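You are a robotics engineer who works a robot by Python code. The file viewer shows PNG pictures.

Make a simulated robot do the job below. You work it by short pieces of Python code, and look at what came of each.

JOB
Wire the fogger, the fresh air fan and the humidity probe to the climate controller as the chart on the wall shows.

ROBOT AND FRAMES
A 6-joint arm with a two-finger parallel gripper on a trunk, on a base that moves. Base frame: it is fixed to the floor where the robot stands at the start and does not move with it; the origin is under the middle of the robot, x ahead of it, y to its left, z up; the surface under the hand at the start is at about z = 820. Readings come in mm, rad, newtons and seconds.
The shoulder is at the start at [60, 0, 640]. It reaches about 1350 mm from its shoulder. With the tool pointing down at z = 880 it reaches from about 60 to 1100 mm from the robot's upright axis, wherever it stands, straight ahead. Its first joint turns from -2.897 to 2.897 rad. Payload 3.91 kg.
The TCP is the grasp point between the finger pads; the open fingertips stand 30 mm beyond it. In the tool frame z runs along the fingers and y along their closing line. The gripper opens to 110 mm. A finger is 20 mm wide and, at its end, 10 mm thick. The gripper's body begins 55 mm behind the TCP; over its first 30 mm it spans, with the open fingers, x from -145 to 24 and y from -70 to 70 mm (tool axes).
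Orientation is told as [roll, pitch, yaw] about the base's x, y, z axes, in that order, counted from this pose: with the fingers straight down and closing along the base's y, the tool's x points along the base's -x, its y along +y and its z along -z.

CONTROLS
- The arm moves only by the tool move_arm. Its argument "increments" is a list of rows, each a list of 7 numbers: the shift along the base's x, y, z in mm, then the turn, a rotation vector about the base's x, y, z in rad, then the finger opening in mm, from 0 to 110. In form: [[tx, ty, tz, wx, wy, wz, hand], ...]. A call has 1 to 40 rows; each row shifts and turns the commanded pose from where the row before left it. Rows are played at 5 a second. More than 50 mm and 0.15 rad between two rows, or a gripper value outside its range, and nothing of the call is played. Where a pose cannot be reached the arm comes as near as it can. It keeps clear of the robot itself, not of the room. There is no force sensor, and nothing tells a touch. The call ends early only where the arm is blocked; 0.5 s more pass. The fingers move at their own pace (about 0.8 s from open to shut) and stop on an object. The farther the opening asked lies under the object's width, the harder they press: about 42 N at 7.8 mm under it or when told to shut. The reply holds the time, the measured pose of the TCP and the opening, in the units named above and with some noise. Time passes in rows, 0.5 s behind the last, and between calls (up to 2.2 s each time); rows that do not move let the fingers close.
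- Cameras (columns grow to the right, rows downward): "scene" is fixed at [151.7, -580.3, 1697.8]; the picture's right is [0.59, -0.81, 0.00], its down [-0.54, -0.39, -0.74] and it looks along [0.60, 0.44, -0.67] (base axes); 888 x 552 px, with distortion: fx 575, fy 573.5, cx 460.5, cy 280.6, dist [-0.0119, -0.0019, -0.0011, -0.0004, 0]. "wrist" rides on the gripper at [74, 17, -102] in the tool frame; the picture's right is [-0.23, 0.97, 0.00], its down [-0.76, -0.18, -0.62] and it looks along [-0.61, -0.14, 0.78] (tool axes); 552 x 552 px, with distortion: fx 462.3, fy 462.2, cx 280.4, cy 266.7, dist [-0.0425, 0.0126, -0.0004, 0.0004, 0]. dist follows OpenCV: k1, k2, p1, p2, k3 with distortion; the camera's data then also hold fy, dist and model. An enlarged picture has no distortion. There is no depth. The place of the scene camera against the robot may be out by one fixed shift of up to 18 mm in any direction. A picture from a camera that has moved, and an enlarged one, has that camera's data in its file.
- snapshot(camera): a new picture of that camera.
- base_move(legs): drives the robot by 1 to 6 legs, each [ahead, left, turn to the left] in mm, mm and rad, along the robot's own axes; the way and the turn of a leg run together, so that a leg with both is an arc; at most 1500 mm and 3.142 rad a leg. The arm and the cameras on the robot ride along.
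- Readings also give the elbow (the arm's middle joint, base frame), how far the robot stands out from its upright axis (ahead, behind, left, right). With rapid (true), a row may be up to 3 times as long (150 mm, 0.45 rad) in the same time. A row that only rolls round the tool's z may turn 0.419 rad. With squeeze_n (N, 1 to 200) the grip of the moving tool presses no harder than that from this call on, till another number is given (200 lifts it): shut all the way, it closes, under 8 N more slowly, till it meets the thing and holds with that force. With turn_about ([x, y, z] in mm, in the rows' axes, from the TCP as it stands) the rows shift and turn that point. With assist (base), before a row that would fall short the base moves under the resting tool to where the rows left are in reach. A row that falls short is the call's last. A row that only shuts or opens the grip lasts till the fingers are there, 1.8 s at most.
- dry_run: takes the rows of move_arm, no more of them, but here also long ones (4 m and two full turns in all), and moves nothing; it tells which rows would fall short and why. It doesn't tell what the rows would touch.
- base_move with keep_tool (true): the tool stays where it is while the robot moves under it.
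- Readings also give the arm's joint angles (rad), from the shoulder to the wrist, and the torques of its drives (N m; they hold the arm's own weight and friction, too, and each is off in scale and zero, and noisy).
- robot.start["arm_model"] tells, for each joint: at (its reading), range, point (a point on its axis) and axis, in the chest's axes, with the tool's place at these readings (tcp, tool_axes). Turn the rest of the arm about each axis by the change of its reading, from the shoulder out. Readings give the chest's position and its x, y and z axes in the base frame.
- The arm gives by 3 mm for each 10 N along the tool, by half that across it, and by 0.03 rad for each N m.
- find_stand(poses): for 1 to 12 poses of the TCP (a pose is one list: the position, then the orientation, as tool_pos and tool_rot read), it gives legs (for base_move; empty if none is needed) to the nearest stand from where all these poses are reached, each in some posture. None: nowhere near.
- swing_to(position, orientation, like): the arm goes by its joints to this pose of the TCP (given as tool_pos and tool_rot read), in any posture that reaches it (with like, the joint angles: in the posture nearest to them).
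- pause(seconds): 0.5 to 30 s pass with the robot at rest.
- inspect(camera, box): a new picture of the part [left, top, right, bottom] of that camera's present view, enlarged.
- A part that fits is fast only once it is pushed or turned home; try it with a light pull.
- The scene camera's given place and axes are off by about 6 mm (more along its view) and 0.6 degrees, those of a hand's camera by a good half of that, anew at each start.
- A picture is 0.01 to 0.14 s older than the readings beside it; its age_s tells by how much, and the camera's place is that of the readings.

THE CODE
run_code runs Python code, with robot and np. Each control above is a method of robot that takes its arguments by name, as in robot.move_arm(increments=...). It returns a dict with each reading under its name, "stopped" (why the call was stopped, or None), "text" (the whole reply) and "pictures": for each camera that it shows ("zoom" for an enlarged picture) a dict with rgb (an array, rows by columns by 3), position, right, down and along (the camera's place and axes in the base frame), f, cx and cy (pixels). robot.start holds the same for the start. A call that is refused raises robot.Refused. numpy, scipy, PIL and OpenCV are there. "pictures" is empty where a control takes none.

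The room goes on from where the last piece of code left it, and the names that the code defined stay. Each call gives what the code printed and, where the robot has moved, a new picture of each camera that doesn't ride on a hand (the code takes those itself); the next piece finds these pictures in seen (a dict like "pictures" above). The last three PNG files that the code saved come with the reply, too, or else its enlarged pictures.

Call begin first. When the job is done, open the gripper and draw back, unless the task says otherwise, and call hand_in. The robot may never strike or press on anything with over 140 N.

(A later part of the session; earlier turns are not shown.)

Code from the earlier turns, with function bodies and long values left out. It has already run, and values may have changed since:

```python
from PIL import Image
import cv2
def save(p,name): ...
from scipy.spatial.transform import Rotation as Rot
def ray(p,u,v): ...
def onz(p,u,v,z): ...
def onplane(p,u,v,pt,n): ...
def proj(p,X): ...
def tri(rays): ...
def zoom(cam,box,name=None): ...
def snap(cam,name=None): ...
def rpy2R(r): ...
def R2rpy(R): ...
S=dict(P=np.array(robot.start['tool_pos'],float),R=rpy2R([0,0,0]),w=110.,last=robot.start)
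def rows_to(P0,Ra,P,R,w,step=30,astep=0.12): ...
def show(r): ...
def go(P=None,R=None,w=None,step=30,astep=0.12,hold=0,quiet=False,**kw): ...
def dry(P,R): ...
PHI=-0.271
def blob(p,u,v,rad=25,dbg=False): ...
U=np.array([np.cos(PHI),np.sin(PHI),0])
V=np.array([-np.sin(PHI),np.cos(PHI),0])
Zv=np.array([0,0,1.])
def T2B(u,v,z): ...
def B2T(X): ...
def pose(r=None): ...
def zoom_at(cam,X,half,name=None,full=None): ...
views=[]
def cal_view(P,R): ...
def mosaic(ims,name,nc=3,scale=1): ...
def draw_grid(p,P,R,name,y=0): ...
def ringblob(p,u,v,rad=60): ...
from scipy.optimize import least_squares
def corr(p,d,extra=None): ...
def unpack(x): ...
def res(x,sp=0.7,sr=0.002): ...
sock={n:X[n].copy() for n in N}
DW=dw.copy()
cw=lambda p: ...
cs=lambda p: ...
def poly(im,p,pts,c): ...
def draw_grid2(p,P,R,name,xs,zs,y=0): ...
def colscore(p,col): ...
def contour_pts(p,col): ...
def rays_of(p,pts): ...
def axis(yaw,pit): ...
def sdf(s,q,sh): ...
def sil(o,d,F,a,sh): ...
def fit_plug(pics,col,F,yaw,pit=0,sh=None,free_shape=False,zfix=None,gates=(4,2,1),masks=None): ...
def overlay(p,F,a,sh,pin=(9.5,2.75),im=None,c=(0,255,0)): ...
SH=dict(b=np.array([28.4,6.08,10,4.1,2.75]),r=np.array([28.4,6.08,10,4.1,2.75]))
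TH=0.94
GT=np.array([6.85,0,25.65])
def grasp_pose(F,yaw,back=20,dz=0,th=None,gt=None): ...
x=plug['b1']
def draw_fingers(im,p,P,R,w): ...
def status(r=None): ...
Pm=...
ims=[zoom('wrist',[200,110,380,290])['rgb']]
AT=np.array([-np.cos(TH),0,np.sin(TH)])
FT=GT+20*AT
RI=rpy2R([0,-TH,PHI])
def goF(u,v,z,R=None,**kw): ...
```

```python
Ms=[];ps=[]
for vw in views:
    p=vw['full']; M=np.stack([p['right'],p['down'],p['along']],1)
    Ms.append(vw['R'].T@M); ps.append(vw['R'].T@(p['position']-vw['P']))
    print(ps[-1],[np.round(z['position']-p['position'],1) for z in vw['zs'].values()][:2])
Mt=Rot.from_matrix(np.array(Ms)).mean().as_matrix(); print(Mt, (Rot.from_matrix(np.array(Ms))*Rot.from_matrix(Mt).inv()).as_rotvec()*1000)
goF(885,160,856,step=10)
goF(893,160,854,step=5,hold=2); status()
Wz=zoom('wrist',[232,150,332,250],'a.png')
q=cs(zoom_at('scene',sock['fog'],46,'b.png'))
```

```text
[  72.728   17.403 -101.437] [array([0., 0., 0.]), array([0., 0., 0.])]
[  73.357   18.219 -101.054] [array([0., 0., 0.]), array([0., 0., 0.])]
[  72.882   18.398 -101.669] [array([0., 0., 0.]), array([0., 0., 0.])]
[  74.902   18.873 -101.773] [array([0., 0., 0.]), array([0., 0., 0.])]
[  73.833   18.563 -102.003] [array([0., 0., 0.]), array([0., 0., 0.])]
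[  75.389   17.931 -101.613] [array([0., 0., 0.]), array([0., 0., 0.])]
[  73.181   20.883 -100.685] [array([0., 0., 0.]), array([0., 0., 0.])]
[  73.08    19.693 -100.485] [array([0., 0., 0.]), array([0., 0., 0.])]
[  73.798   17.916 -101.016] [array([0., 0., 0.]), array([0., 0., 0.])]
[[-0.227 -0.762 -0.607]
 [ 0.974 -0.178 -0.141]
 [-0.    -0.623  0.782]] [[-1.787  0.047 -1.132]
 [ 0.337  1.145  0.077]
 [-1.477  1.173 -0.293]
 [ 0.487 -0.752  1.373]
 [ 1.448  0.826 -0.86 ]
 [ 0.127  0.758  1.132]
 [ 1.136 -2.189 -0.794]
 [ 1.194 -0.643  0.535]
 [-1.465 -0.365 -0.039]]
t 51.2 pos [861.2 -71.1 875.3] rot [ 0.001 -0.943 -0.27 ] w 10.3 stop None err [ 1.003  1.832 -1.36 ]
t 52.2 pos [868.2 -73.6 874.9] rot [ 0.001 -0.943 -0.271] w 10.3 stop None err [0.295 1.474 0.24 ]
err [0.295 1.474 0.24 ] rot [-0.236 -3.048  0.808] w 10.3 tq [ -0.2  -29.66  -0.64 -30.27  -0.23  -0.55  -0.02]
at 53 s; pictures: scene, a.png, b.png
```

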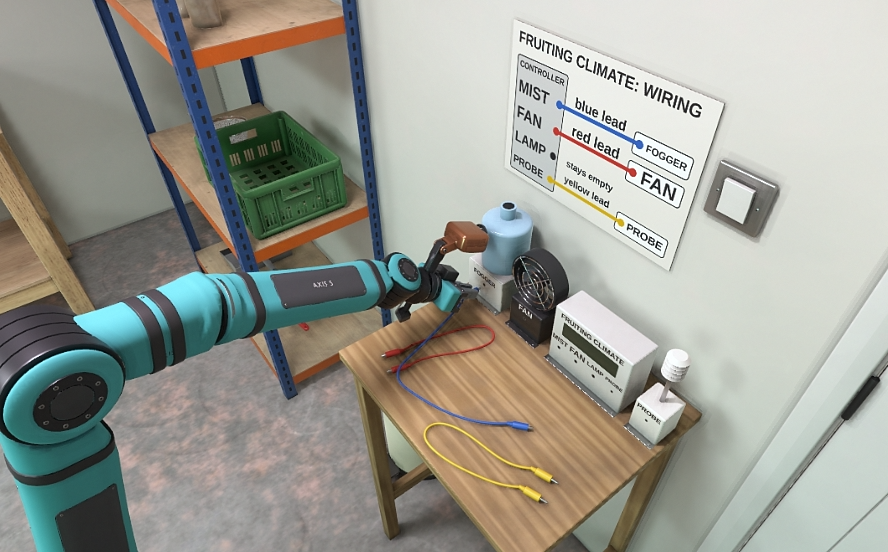

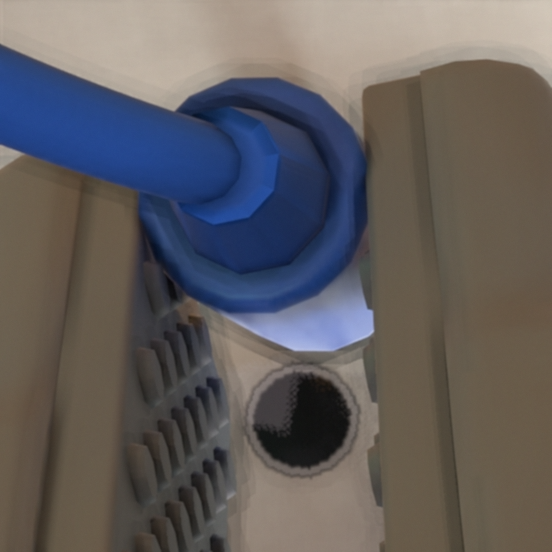

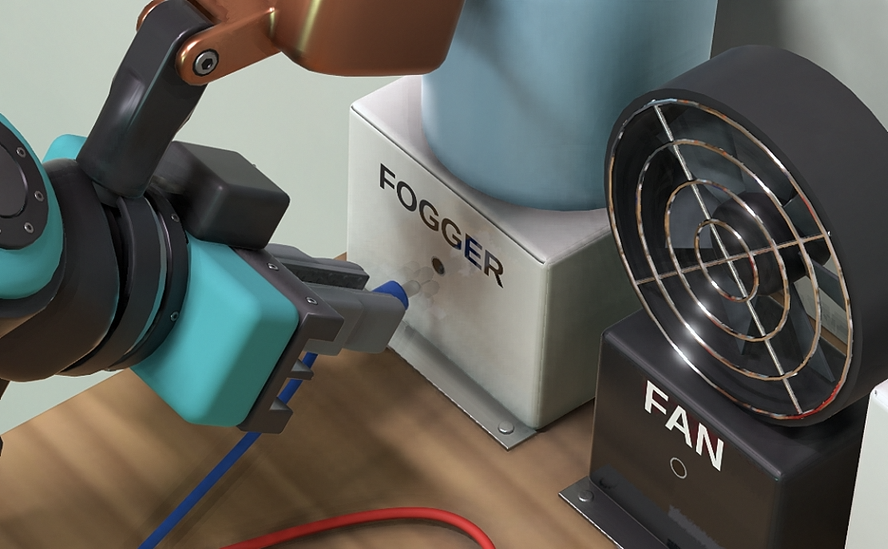

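```python
CT=np.mean(ps,0)+Mt@DW[:3]; MT=Mt@Rot.from_rotvec(DW[3:]).as_matrix()
def nom(p):
    q=dict(p); M=S['R']@MT; q.update(position=S['P']+S['R']@CT,right=M[:,0],down=M[:,1],along=M[:,2]); return q
HB=[232,150,332,250]
def held_contour(p,col):
    a=np.asarray(p['rgb']).astype(float); r,g,b=a[...,0],a[...,1],a[...,2]; s=r+g+b+20
    sc={'b':(b-r)/s-0.03,'r':(r-g)/s-0.15,'y':(g-b)/s-0.14}[col]
    m=(cv2.GaussianBlur(sc,(0,0),0.8)>0).astype(np.uint8); m=cv2.morphologyEx(m,cv2.MORPH_OPEN,np.ones((5,5),np.uint8))
    cs_,_=cv2.findContours(m,cv2.RETR_EXTERNAL,cv2.CHAIN_APPROX_NONE)
    c=max(cs_,key=cv2.contourArea)[:,0].astype(float)
    return c
def fit_held(p,col,keep,F0=None,name=None):
    sh=SH[col]; c=held_contour(p,col); c=c[keep(c)]
    F0=S['P']+S['R']@FT if F0 is None else F0; a0=S['R']@AT; y0=np.arctan2(a0[1],a0[0]); p0=np.arcsin(a0[2])
    x=np.array([*F0,y0,p0])
    for gate in (4,1.5,0.6):
        o,d=rays_of(p,c); D,s=sil(o,d,x[:3],axis(x[3],x[4]),sh); k=np.abs(D)<gate; dd=d[k][::2]
        f=lambda x:np.concatenate([sil(o,dd,x[:3],axis(x[3],x[4]),sh)[0],[(x[:3]-F0)@a0*2,(x[3]-y0)*30,(x[4]-p0)*1]])
        so=least_squares(f,x,loss='soft_l1',f_scale=0.15,x_scale=[1,1,1,.03,.03],max_nfev=30); x=so.x
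    im=overlay(p,x[:3],axis(x[3],x[4]),sh,pin=PIN[col])
    for q in c[k]: im[int(q[1]),int(q[0])]=(255,0,255)
    print('fit F',B2T(x[:3]),'dyaw',x[3]-PHI,'pitch',x[4],'res',np.median(np.abs(so.fun)),k.sum())
    return x,im
PIN=dict(b=(9.5,2.75),r=(9.5,2.75))
def hole(p,u,v,rad,bright=False):
    g=cv2.GaussianBlur(cv2.cvtColor(np.asarray(p['rgb']).astype(np.uint8),cv2.COLOR_RGB2GRAY).astype(np.float32),(0,0),1.5)
    for it in range(3):
        pts=[]
        for t in np.linspace(0,2*np.pi,72,endpoint=False):
            rr=np.arange(rad*0.7,rad*1.3,0.25); xs=(u+rr*np.cos(t)).astype(np.float32); ys=(v+rr*np.sin(t)).astype(np.float32)
            pr=cv2.remap(g,xs[None],ys[None],cv2.INTER_LINEAR)[0]; i=np.argmax(np.gradient(pr)); pts.append((xs[i],ys[i]))
        pts=np.array(pts,float)
        so=least_squares(lambda z:np.hypot(pts[:,0]-z[0],pts[:,1]-z[1])-z[2],[u,v,rad],loss='cauchy',f_scale=1.0); u,v,rad=so.x
    return u,v,rad
p=nom(Wz)
keepB=lambda c:((c[:,1]<160)&(c[:,0]>185)&(c[:,0]<358))|((c[:,1]>315)&(c[:,0]>222)&(c[:,0]<368))
xh,im=fit_held(p,'b',keepB)
h=hole(p,302,420,47); print(h); cv2.circle(im,(int(h[0]),int(h[1])),int(h[2]),(255,0,0),1)
Hs=onplane(p,h[0],h[1],T2B(906.8,0,0),U); print('hole',B2T(Hs),'dia',2*h[2]/p['f']*np.linalg.norm(Hs-p['position']))
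tip=xh[:3]+9.5*axis(xh[3],xh[4]); print('tip',B2T(tip))
Image.fromarray(im).save('a.png')
im=overlay(q,xh[:3],axis(xh[3],xh[4]),SH['b']); 
mosaic([cv2.resize(i[220:340,350:470],None,fx=4.5,fy=4.5,interpolation=cv2.INTER_CUBIC) for i in (np.asarray(q['rgb']),im)],'b.png',2)
```

```text
fit F [892.995 160.857 856.608] dyaw 0.0010277137734764352 pitch 0.011496759399087297 res 0.024130955688982436 321
(np.float64(301.2465336041713), np.float64(419.398405596527), np.float64(47.60990754203068))
hole [906.8   156.433 865.695] dia 6.511438329999563
tip [902.494 160.867 856.717]
at 53 s; pictures: a.png, b.png
```

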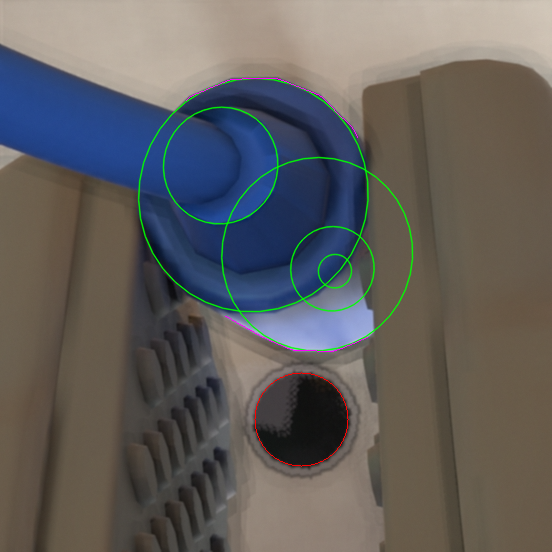

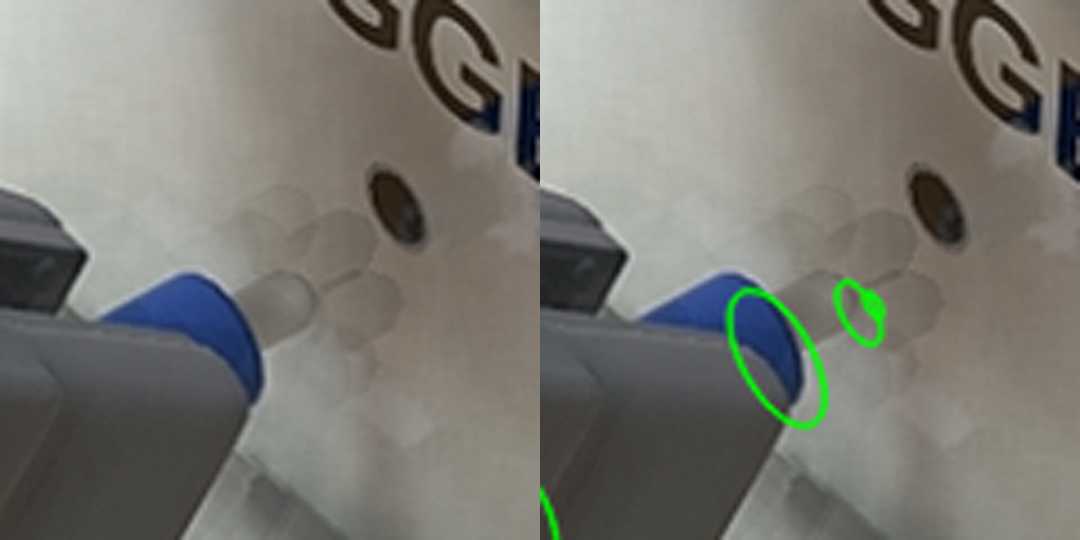

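```python
def setheld(xh):
    S['Ft']=S['R'].T@(xh[:3]-S['P']); S['at']=S['R'].T@axis(xh[3],xh[4])
def heldF(): return S['P']+S['R']@S['Ft']
def heldA(): return S['R']@S['at']
setheld(xh)
Wref=nom(snap('wrist')); Wref2=nom(zoom('wrist',[160,80,430,350]))
d=B2T(Hs-tip); d[0]=0
go(S['P']+T2B(*d),step=4,hold=2); status()
def scene_check(n,Hs,col,name='b.png',half=45):
    q=cs(zoom_at('scene',sock[n],46)); u,v=proj(q,sock[n])
    im=overlay(q,heldF()+sock[n]-Hs,heldA(),SH[col],pin=PIN[col])
    raw=np.asarray(q['rgb']).astype(np.uint8)
    k=540/(2*half); q2=dict(q); x0=int(u)-half-10;y0=int(v)-half+5
    big=cv2.resize(raw[y0:y0+2*half,x0:x0+2*half],(540,540),interpolation=cv2.INTER_CUBIC)
    q2.update(rgb=big,f=q['f']*k,cx=(q['cx']-x0+0.5)*k-0.5,cy=(q['cy']-y0+0.5)*k-0.5)
    im=overlay(q2,heldF()+sock[n]-Hs,heldA(),SH[col],pin=PIN[col])
    t=np.linspace(0,2*np.pi,40); pts=proj(q2,sock[n]+3.25*(np.outer(np.cos(t),V)+np.outer(np.sin(t),Zv)))
    cv2.polylines(im,[np.round(pts*16).astype(np.int32)],True,(255,0,0),1,cv2.LINE_AA,4)
    mosaic([big,im],name,2); return q
q=scene_check('fog',Hs,'b')
Wc2=nom(zoom('wrist',[160,80,430,350]))
def ortho(p,c,half=45,k=6):
    vs=np.arange(-half*k,half*k)/k
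    X=c[None,None,:]+(-vs)[None,:,None]*V+(-vs)[:,None,None]*Zv
    uv=proj(p,X.reshape(-1,3)).reshape(len(vs),len(vs),2).astype(np.float32)
    return cv2.remap(np.asarray(p['rgb']).astype(np.uint8),uv[...,0],uv[...,1],cv2.INTER_CUBIC)
o1=ortho(Wref2,Hs,50,5);o2=ortho(Wc2,Hs,50,5)
mosaic([o1,o2,(o1//2+o2//2)],'a.png',3)
```

```text
t 56.5 pos [866.6 -77.1 882.7] rot [ 0.001 -0.943 -0.27 ] w 10.3 stop None err [-0.118  2.246 -0.938]
err [-0.118  2.246 -0.938] rot [-0.234 -3.048  1.808] w 10.3 tq [ -0.06 -29.72  -0.56 -30.    -0.23  -0.56  -0.04]
at 57 s; pictures: scene, b.png, a.png
```

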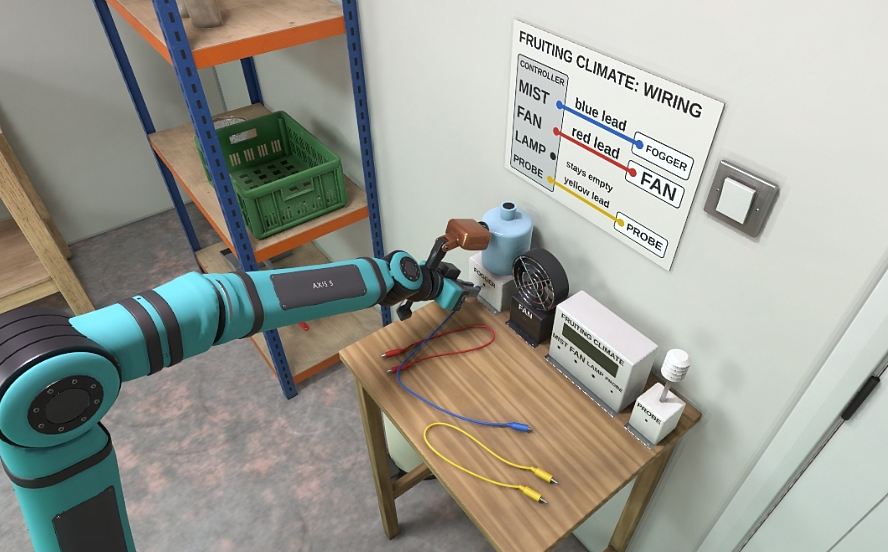

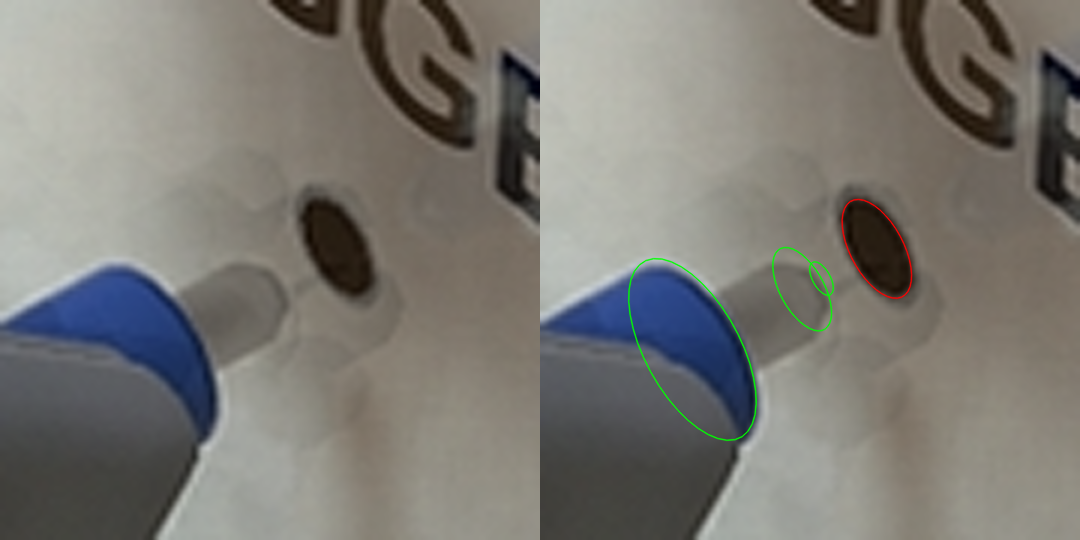

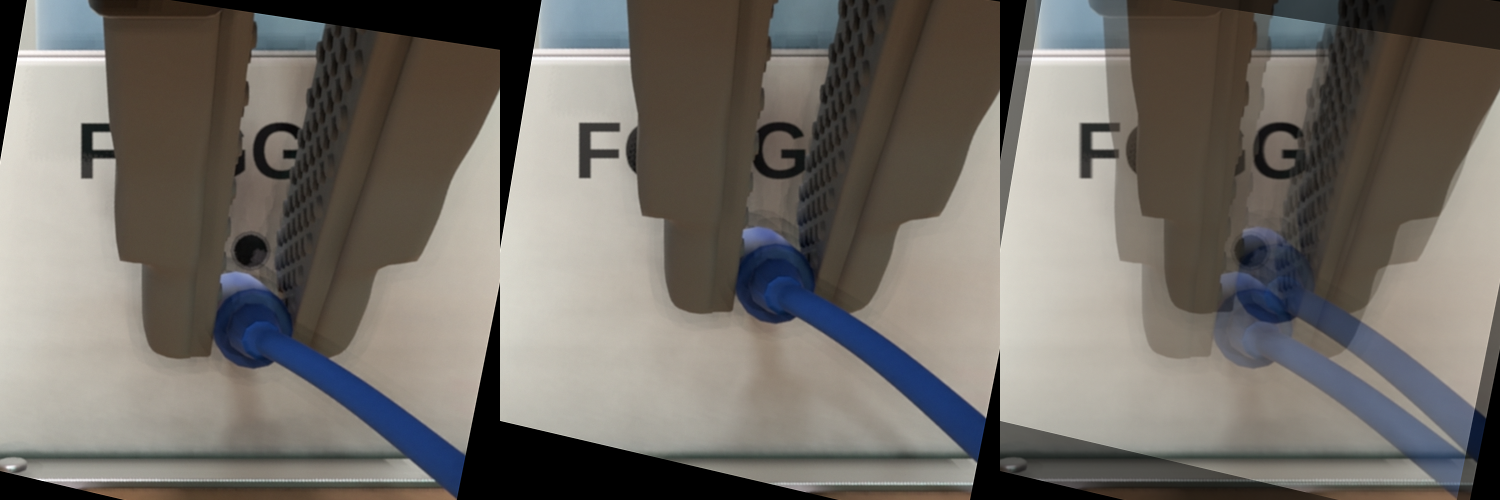

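```python
def gray(a): return cv2.cvtColor(np.asarray(a).astype(np.uint8),cv2.COLOR_RGB2GRAY).astype(np.float32)
def match(o1,o2,box,m=20):
    x0,y0,x1,y1=box; T=gray(o1)[y0:y1,x0:x1]; I=gray(o2)[y0-m:y1+m,x0-m:x1+m]
    c=cv2.matchTemplate(I,T,cv2.TM_CCOEFF_NORMED); _,mx,_,(i,j)=cv2.minMaxLoc(c)
    def sub(a,b,c_): return 0.5*(a-c_)/(a-2*b+c_)
    di=sub(*c[j,i-1:i+2]) if 0<i<2*m else 0; dj=sub(*c[j-1:j+2,i]) if 0<j<2*m else 0
    return np.array([i+di-m,j+dj-m]),mx
sft,mx=match(o1,o2,(252,115,292,185)); print(sft/5,mx,match(o1,o2,(70,115,108,185))[0]/5)
Hs2=Hs-sft[0]/5*V-sft[1]/5*Zv
tip=heldF()+9.5*heldA(); d=B2T(Hs2-tip); print(d); d[0]=0
go(S['P']+T2B(*d),hold=1)
def push(steps,n,Href,oref=None,box=None):
    ims=[];sc=[]
    for s_ in steps:
        go(S['P']+s_*U,step=1.0,hold=1,quiet=True)
        print('F u',round(B2T(heldF())[0]-906.8,1),end=' '); r=S['last']
        print('errT',B2T(np.array(r['tool_pos'])-S['P']),'rot',Rot.from_matrix(rpy2R(r['tool_rot'])@S['R'].T).as_rotvec()*1000,'w',r['width'],'tq',np.array(r['joint torques'])[[0,1,3,4,5,6]])
        w_=zoom('wrist',HB)['rgb']; ims.append(cv2.resize(np.asarray(w_),(360,360),interpolation=cv2.INTER_AREA))
        q=cs(zoom_at('scene',sock[n],46)); u,v=proj(q,sock[n]); x0=int(u)-60;y0=int(v)-35
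        sc.append(cv2.resize(np.asarray(q['rgb'])[y0:y0+90,x0:x0+90],(360,360),interpolation=cv2.INTER_CUBIC))
    mosaic(ims+sc,'a.png',len(steps))
push([3,3,2,2],'fog',Hs2)
```

```text
[-0.257 -0.084] 0.8925601840019226 [-0.418 -0.074]
[4.306 0.257 0.084]
t 57.3 pos [866.5 -77.1 882.6] rot [ 0.001 -0.943 -0.271] w 10.3 stop None err [-0.286  1.999 -1.122]
F u -10.8 errT [-1.258 -0.243 -0.622] rot [-0.234 -3.048  1.808] w 10.3 tq [ -0.14 -29.56 -30.54  -0.25  -0.62  -0.02]
F u -7.8 errT [-2.448  1.09  -2.022] rot [ 1.169 -2.399  4.424] w 10.4 tq [  2.83 -29.46 -30.71  -0.2    0.52  -0.09]
F u -5.8 errT [-1.611  2.085 -0.522] rot [2.243 1.453 2.421] w 10.4 tq [  1.25 -29.89 -31.86  -0.2   -0.31  -0.02]
F u -3.8 errT [-2.391  1.802  0.678] rot [2.241 1.455 4.421] w 10.4 tq [  2.63 -29.61 -33.09  -0.41  -0.44   0.  ]
at 63 s; pictures: scene, a.png
```

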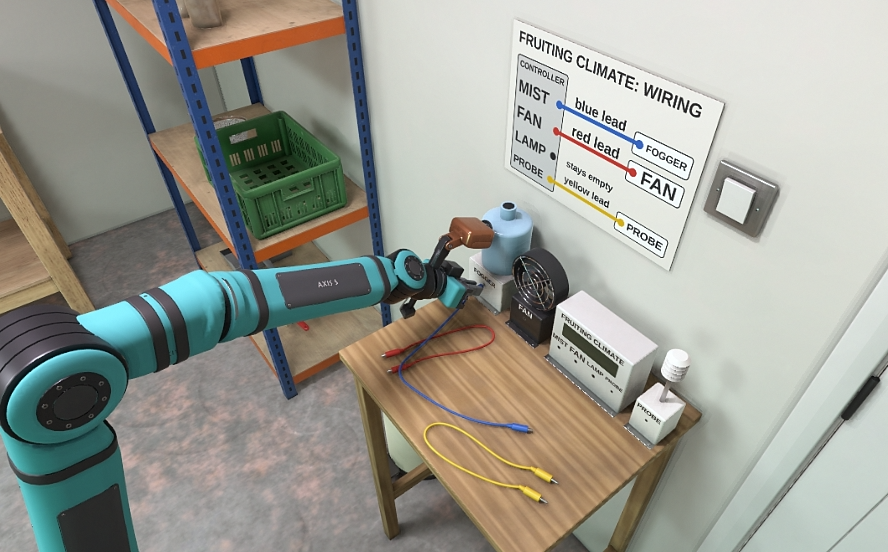

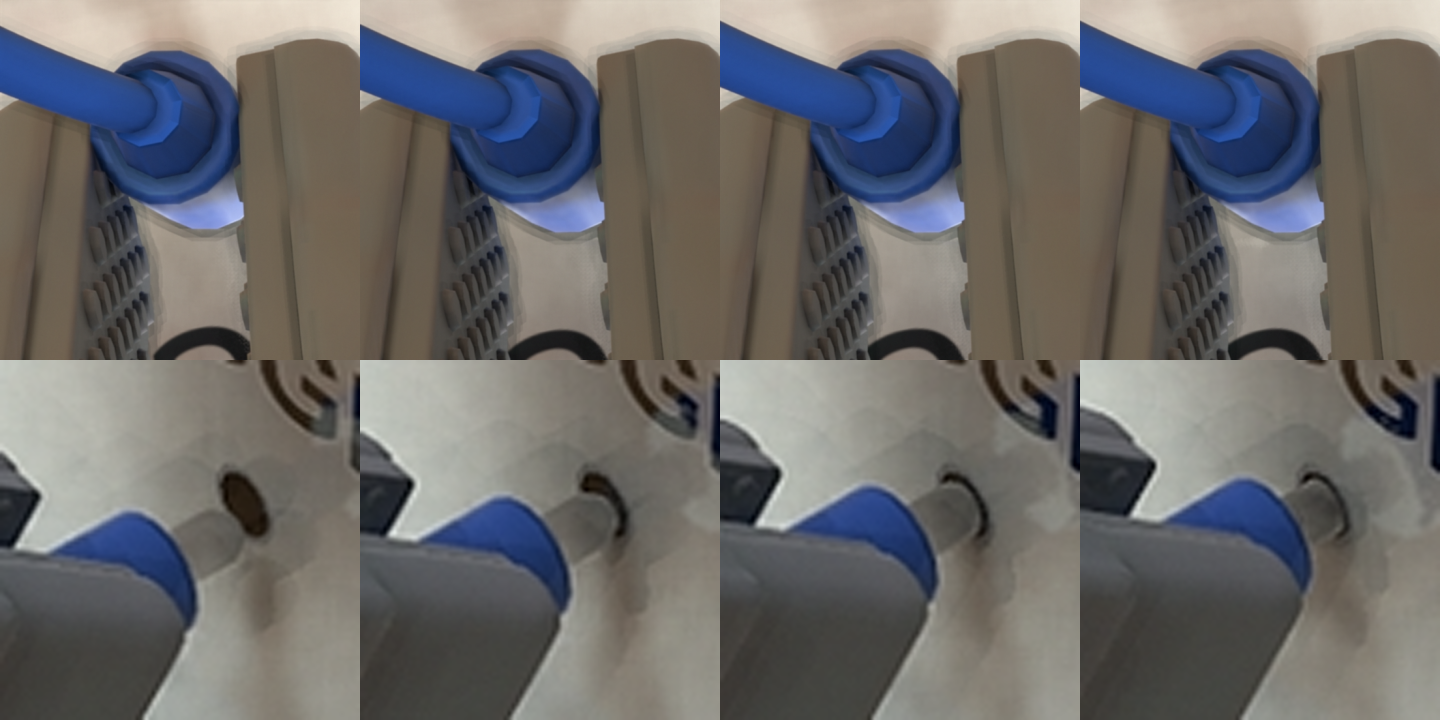

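```python
push([2,2,1.5,1.5],'fog',Hs2)
```

```text
F u -1.8 errT [-4.193  2.583 -1.122] rot [1.103 1.77  2.807] w 10.4 tq [  2.74 -27.87 -31.94  -0.42  -0.46   0.05]
F u 0.2 errT [-5.54   1.727 -0.322] rot [2.51  2.417 3.42 ] w 10.4 tq [  2.96 -28.7  -35.15  -0.7   -1.01   0.11]
F u 1.7 errT [-6.504  1.668 -0.322] rot [2.51  2.417 3.42 ] w 10.4 tq [  3.49 -27.81 -35.02  -0.46  -0.89  -0.02]
F u 3.2 errT [-4.568  0.132 -0.922] rot [2.542 0.332 3.229] w 10.4 tq [  3.14 -27.48 -33.34  -0.38  -0.61  -0.03]
at 66 s; pictures: scene, a.png
```

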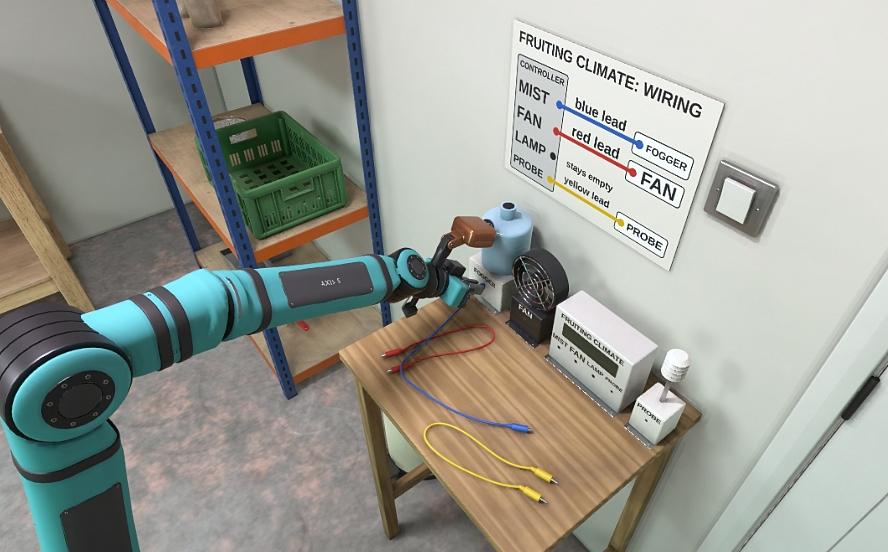

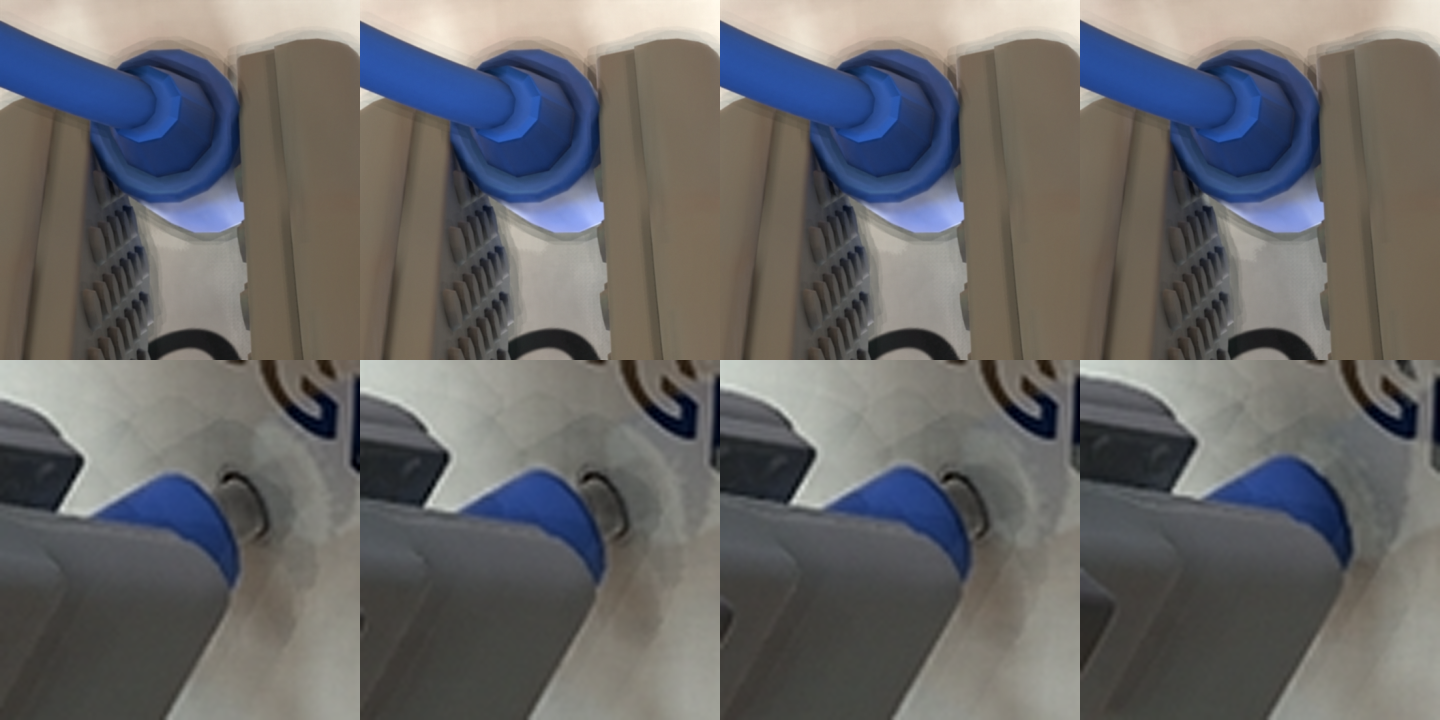

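```python
push([1.5,1.5,-5.2,-2.0,2.0],'fog',Hs2)
```

```text
F u 4.7 errT [-5.286  1.802 -1.522] rot [1.672 1.612 3.614] w 10.3 tq [  2.86 -29.17 -35.47  -0.56  -0.73   0.  ]
F u 6.2 errT [-5.341  2.203 -0.622] rot [1.637 3.697 2.806] w 10.3 tq [  2.91 -28.97 -36.66  -0.59  -1.14   0.  ]
F u 1.0 errT [-0.238  2.177 -0.822] rot [ 1.705 -0.475  1.423] w 10.4 tq [  1.81 -31.08 -30.95  -0.32  -0.39   0.  ]
F u -1.0 errT [ 1.5    2.    -1.022] rot [ 0.961 -7.529  6.048] w 10.4 tq [  1.79 -33.19 -26.22  -0.09   0.77  -0.03]
F u 1.0 errT [-0.403  2.027 -1.022] rot [ 0.371 -5.289  6.427] w 10.4 tq [  1.91 -31.77 -28.5   -0.28   0.46   0.03]
at 71 s; pictures: scene, a.png
```

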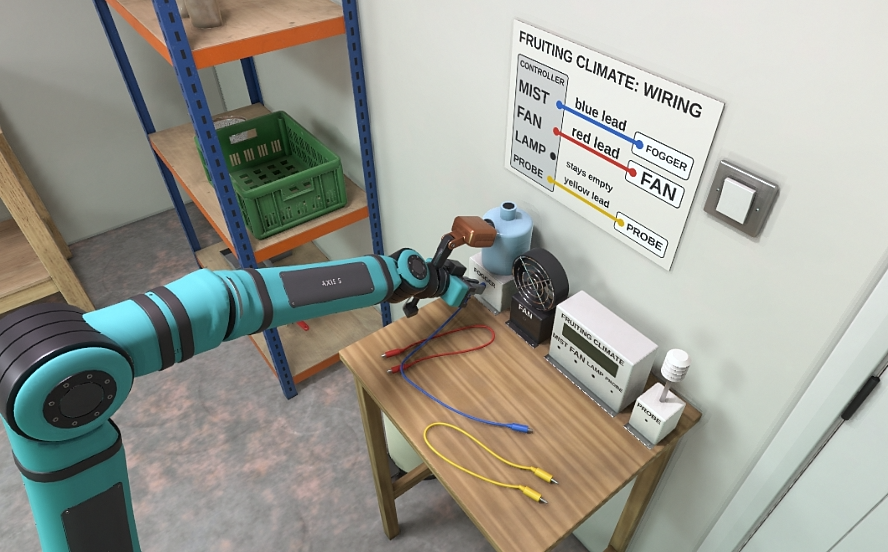

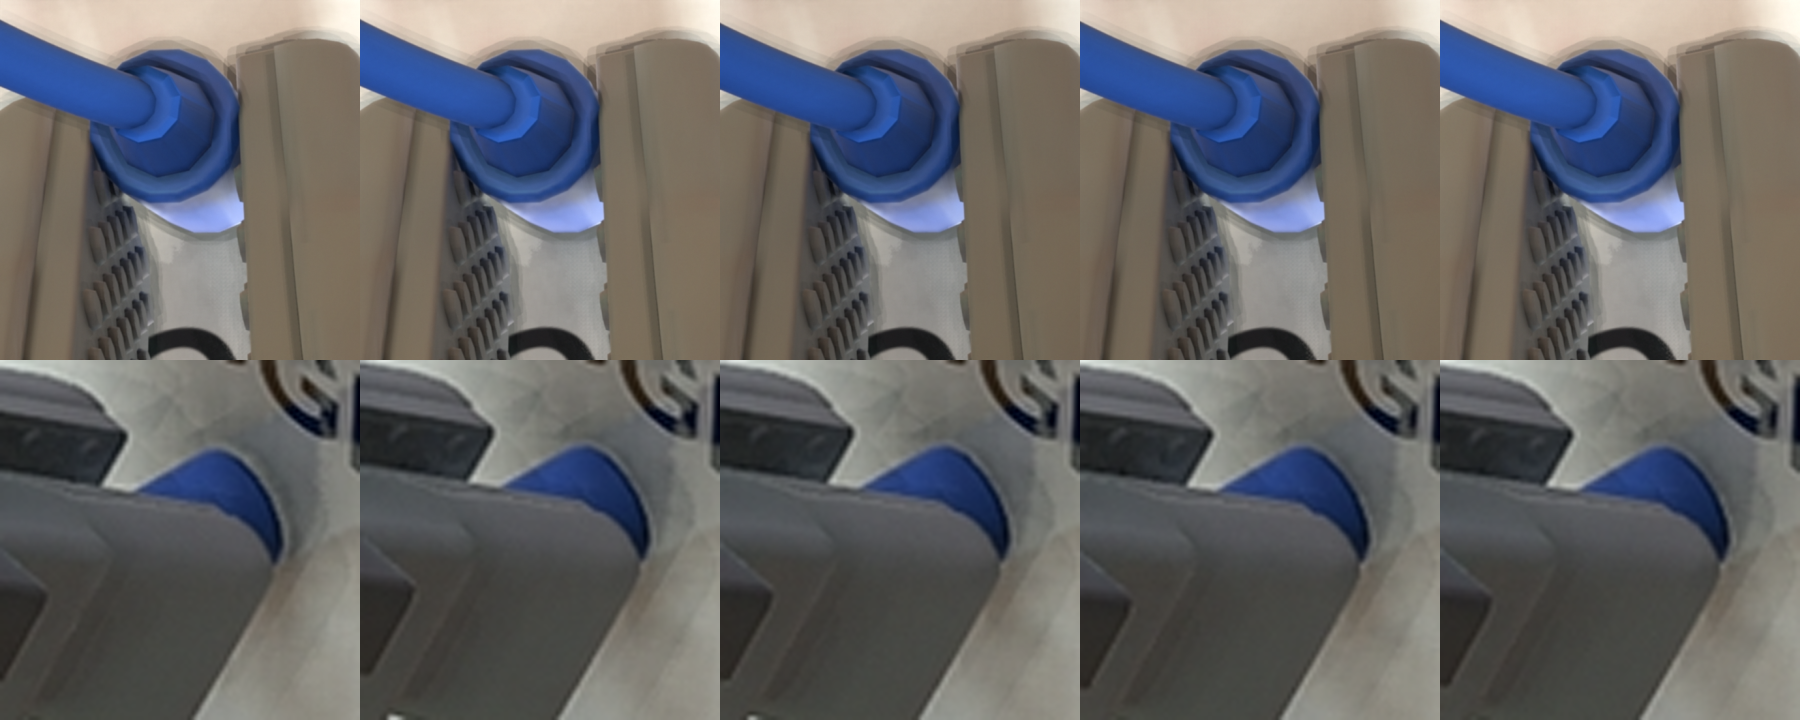

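```python
push([5.2,1.5,1.5,-7.2],'fog',Hs2)
go(w=28,hold=2)
go(S['P']-35*S['R'][:,2]+[0,0,10],step=10)
go(S['P']-30*U+[0,0,25],step=20,hold=1)
def seat_view(n,col,name='b.png',half=60):
    q=cs(zoom_at('scene',sock[n],46)); u,v=proj(q,sock[n]); raw=np.asarray(q['rgb']).astype(np.uint8)
    k=540/(2*half); q2=dict(q); x0=int(u)-half-30;y0=int(v)-half+15
    big=cv2.resize(raw[y0:y0+2*half,x0:x0+2*half],(540,540),interpolation=cv2.INTER_CUBIC)
    q2.update(rgb=big,f=q['f']*k,cx=(q['cx']-x0+0.5)*k-0.5,cy=(q['cy']-y0+0.5)*k-0.5)
    im=overlay(q2,sock[n],U,SH[col],pin=(0,0))
    if name: mosaic([big,im],name,2)
    return big,im
seat_view('fog','b')
snap('wrist','c.png')
```

```text
F u 6.2 errT [-5.438  2.177 -0.722] rot [2.508 2.42  5.42 ] w 10.3 tq [  2.68 -27.66 -35.15  -0.42  -0.89  -0.05]
F u 7.7 errT [-6.745  2.23  -0.522] rot [4.427 7.073 3.221] w 10.3 tq [  3.53 -26.24 -37.61  -0.82  -1.53   0.09]
F u 9.2 errT [-8.148  2.257 -0.422] rot [5.23  9.965 4.217] w 10.3 tq [  3.41 -25.21 -39.9   -0.89  -2.16   0.06]
F u 2.0 errT [-1.28   1.957 -0.822] rot [ 3.979 -1.101  7.653] w 10.4 tq [  4.06 -30.94 -29.7   -0.49   0.22   0.09]
t 76.3 pos [880.1 -84.1 882.5] rot [ 0.006 -0.942 -0.278] w 28.7 stop None err [-1.91  -0.771 -1.222]
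t 77.8 pos [854.4 -76.  914.2] rot [ 0.008 -0.94  -0.277] w 28.7 stop None err [-0.377 -0.238 -0.165]
t 78.8 pos [823.4 -68.4 939.5] rot [ 0.006 -0.942 -0.275] w 28.7 stop None err [-2.472 -0.669  0.135]
at 79 s; pictures: scene, a.png, b.png, c.png
```

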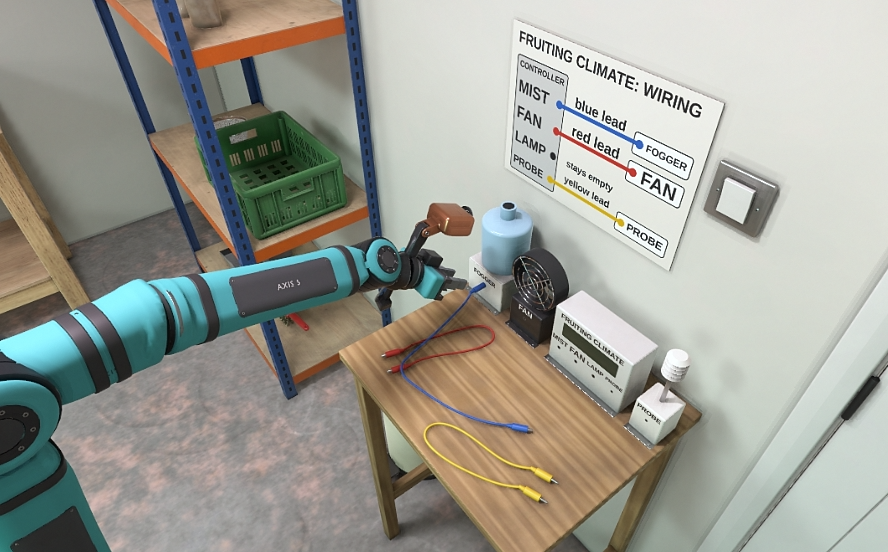

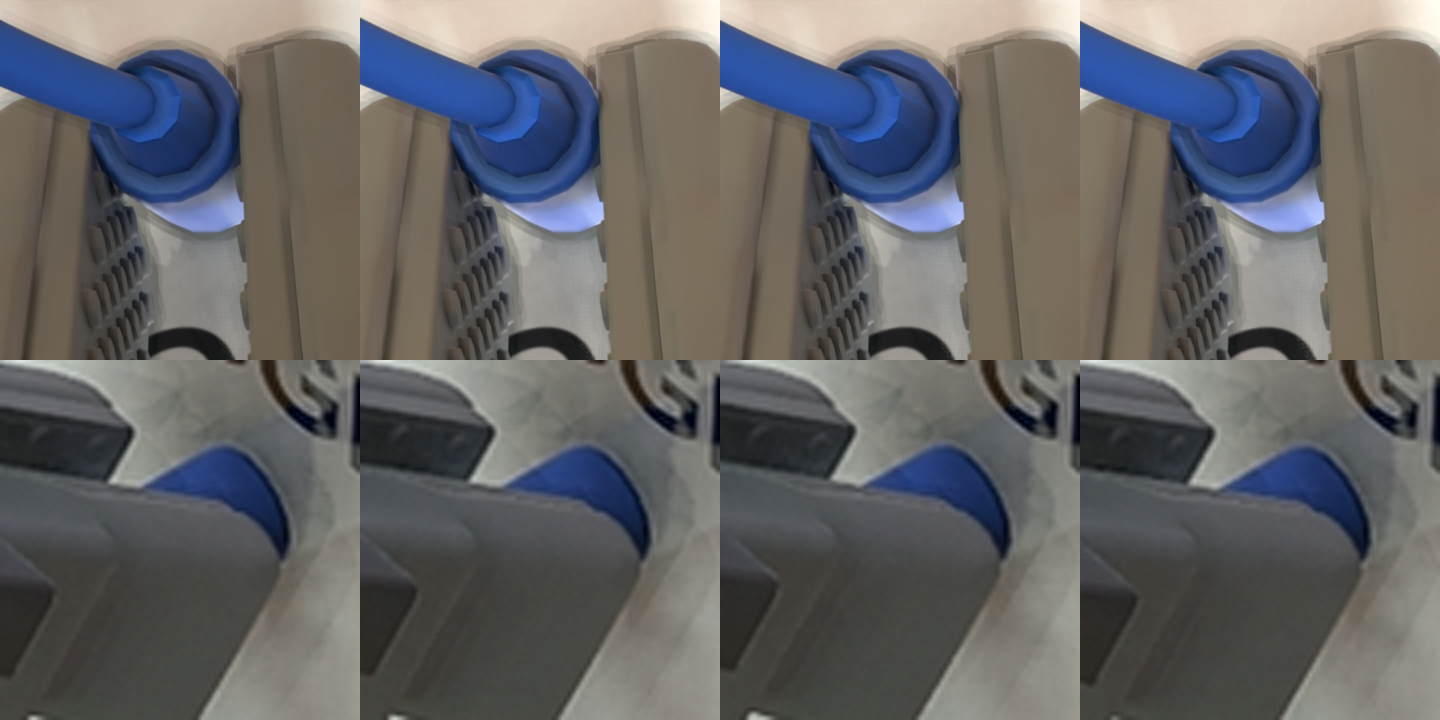

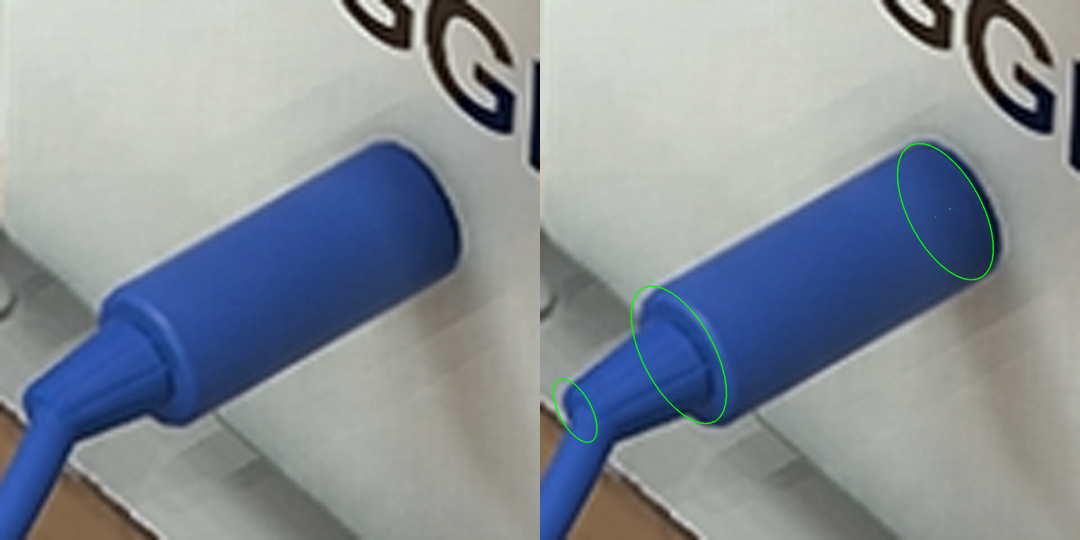

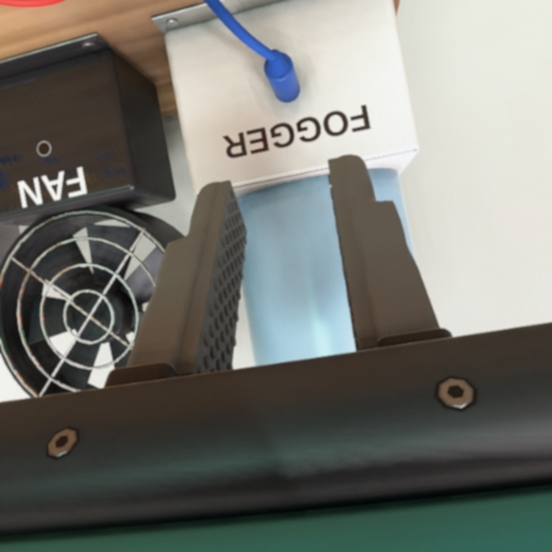

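```python
def loc_scene(col,tip_px,end_px,z=829,name='b.png'):
    s0=cs(robot.start['pictures']['scene'])
    t=onz(s0,*tip_px,z); e=onz(s0,*end_px,z); yaw=np.arctan2(*(t-e)[[1,0]])
    q=cs(zoom_at('scene',(t+e)/2,46))
    F=t-PIN[col][0]*axis(yaw,0)
    x,m,k=fit_plug([q],col,F,yaw,0,SH[col],zfix=z,gates=(6,3,1.5,1))
    print('scene fit',x,B2T(x[:3]),m,k)
    im=overlay(q,x[:3],axis(x[3],x[4]),SH[col],pin=PIN[col])
    if name: Image.fromarray(im).save(name)
    return x
x=loc_scene('b',(533,430),(506,424))
go(S['P']+[-40,-30,20])
P,R=grasp_pose(x[:3],x[3],dz=90); print(dry(P,R))
go(P,R,w=30)
P,R=grasp_pose(x[:3],x[3],dz=12); go(P,R,step=15,hold=2); status()
def wrist_fit(x,col,name='a.png',box=[200,90,380,270]):
    p=nom(zoom('wrist',box)); sh=SH[col]; c=contour_pts(p,col); c=c[::max(1,len(c)//600)]
    a0=axis(x[3],0); xx=x.copy(); xx[4]=0
    o,d=rays_of(p,c)
    for gate in (5,3,1.5,0.7):
        D,s=sil(o,d,xx[:3],axis(xx[3],xx[4]),sh); k=(np.abs(D)<gate)&(s>-sh[0]-1); dd=d[k]
        f=lambda z:np.concatenate([sil(o,dd,z[:3],axis(z[3],z[4]),sh)[0],[(z[:3]-x[:3])@a0*5,(z[3]-x[3])*50,z[4]*300]])
        so=least_squares(f,xx,loss='soft_l1',f_scale=0.15,x_scale=[1,1,1,.03,.03],max_nfev=30); xx=so.x
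    print('wrist fit',xx,'delta',xx-x,np.median(np.abs(so.fun)),k.sum())
    im=overlay(p,xx[:3],axis(xx[3],xx[4]),sh,pin=PIN[col])
    if name: Image.fromarray(im).save(name)
    return xx
xw=wrist_fit(x,'b')
print('Ft',S['Ft'],FT)
```

```text
scene fit [ 686.631 -343.748  828.999   -1.168   -0.   ] [ 753.592 -147.394  828.999] 0.051739215089558144 [437]
t 79.7 pos [783.3 -98.6 958. ] rot [ 0.01  -0.94  -0.278] w 28.7 stop None err [-2.572 -0.869 -1.365]
every row is in reach
t 82.1 pos [ 671.3 -311.1  939.9] rot [-0.002 -0.94  -1.161] w 30.8 stop None err [-0.944 -1.086  0.241]
t 83.8 pos [ 671.3 -311.   860.6] rot [-0.003 -0.941 -1.162] w 30.8 stop None err [-0.944 -0.986 -1.059]
err [-0.944 -0.986 -1.059] rot [-1.617  1.23   3.226] w 30.8 tq [ -0.62 -22.82  -0.47 -28.19  -0.72   0.27  -0.03]
wrist fit [ 689.929 -342.908  828.533   -1.181   -0.001] delta [ 3.298  0.84  -0.466 -0.014 -0.   ] 0.06083157700229569 621
Ft [-7.049  0.857 40.259] [-4.946  0.    41.801]
at 84 s; pictures: scene, b.png, a.png
```

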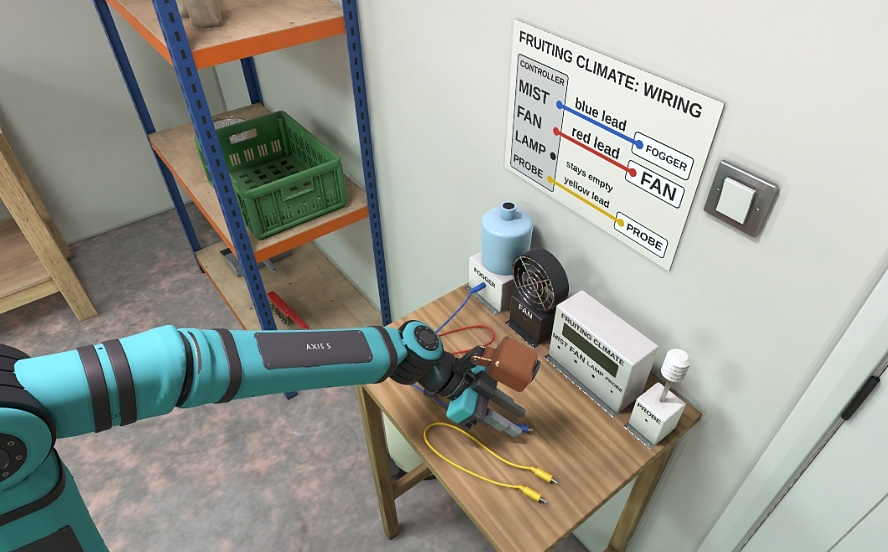

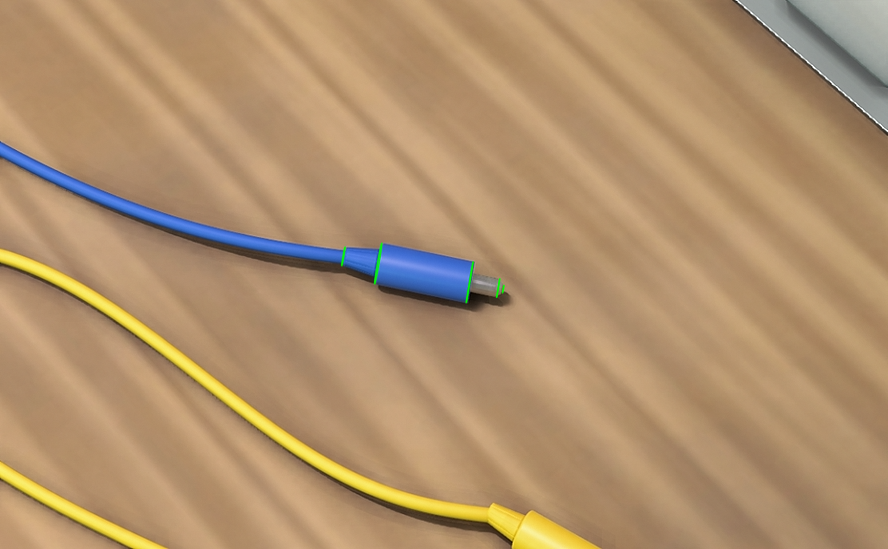

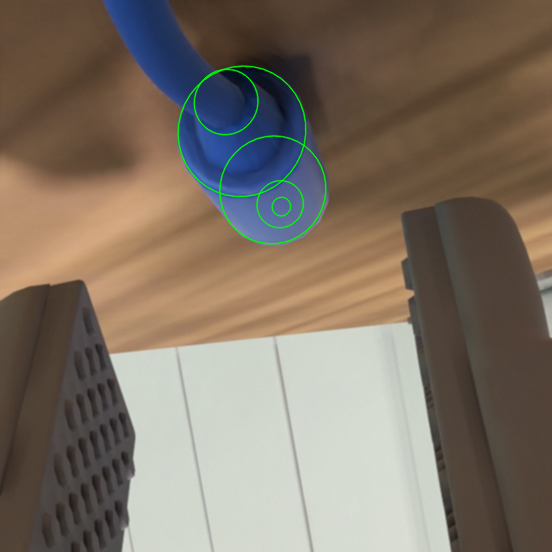

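```python
FT0=S['Ft'].copy()
def descend(xw,dz=0,col='b',Ft=None):
    Ft=FT0 if Ft is None else Ft
    R=rpy2R([0,-TH,xw[3]]); P=xw[:3]-R@Ft
    go([P[0],P[1],S['P'][2]],R,quiet=True); go(P+[0,0,dz],R,step=4,hold=2,quiet=True); status()
    print('cmd corner',S['P']+S['R']@[10,0,30])
descend(xw,1.5)
xw2=wrist_fit(xw,'b',box=[200,110,380,290])
print(S['R'].T@(xw2[:3]-S['P']),FT0)
q=cs(zoom_at('scene',S['P']+[0,0,-10],46,'b.png'))
```

```text
err [-1.016 -1.091 -0.586] rot [ 0.5    4.038 -2.429] w 30.8 tq [  0.06 -24.34  -0.43 -27.92  -0.76   0.29  -0.07]
cmd corner [ 682.174 -326.266  822.316]
wrist fit [ 689.371 -343.152  828.115   -1.187   -0.   ] delta [-0.559 -0.244 -0.418 -0.005  0.   ] 0.08972729305056298 363
[-5.508  0.248 41.402] [-7.049  0.857 40.259]
at 86 s; pictures: scene, a.png, b.png
```

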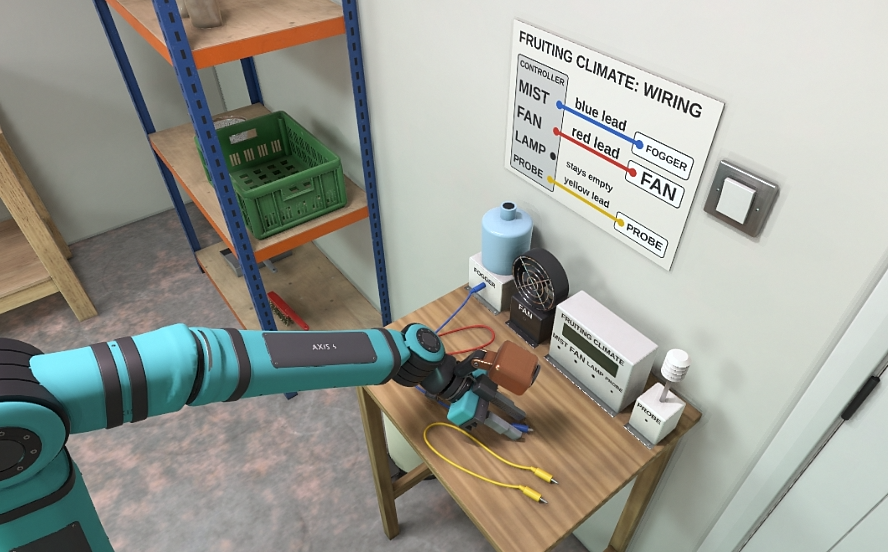

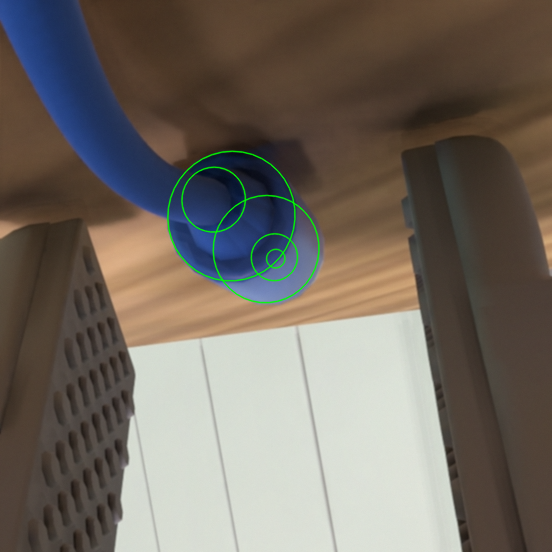

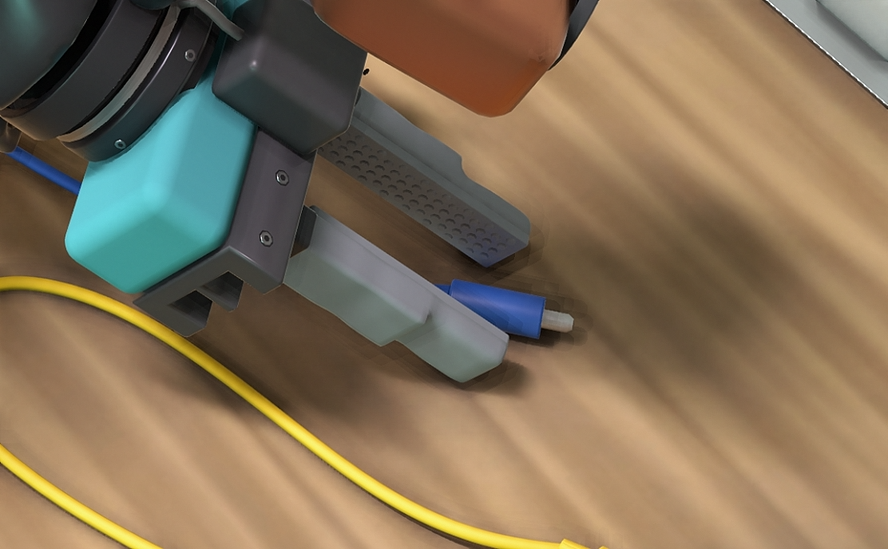

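```python
go(S['P']+[0,0,-1.7],hold=1,quiet=True)
def grip_lift(h=40):
    go(w=17,quiet=True); go(w=0,hold=2,quiet=True); status()
    ims=[zoom('wrist',HB)['rgb']]
    go(S['P']+[0,0,12],step=6,quiet=True); go(S['P']+[0,0,h-12],step=12,hold=1,quiet=True); status()
    ims.append(zoom('wrist',HB)['rgb']); return ims
ims=grip_lift()
FT=FT0.copy()
goF(850,-64,868,RI,step=12,hold=1)
ims.append(zoom('wrist',HB)['rgb']); mosaic(ims,'a.png',3)
q=cs(zoom('scene',[340,230,620,480],'b.png'))
```

```text
err [-0.316  2.009  0.614] rot [-1.373  0.71  -0.203] w 10.6 tq [  0.15 -22.68  -0.61 -26.32  -0.44   0.55  -0.05]
err [-1.816  0.109 -0.786] rot [0.023 2.564 1.184] w 10.6 tq [ -0.12 -23.24  -0.43 -29.73  -0.67   0.17  -0.08]
t 92.7 pos [ 764.9 -279.5  884.9] rot [ 0.004 -0.943 -0.277] w 10.6 stop None err [-1.386  0.715 -1.152]
at 93 s; pictures: scene, a.png, b.png
```

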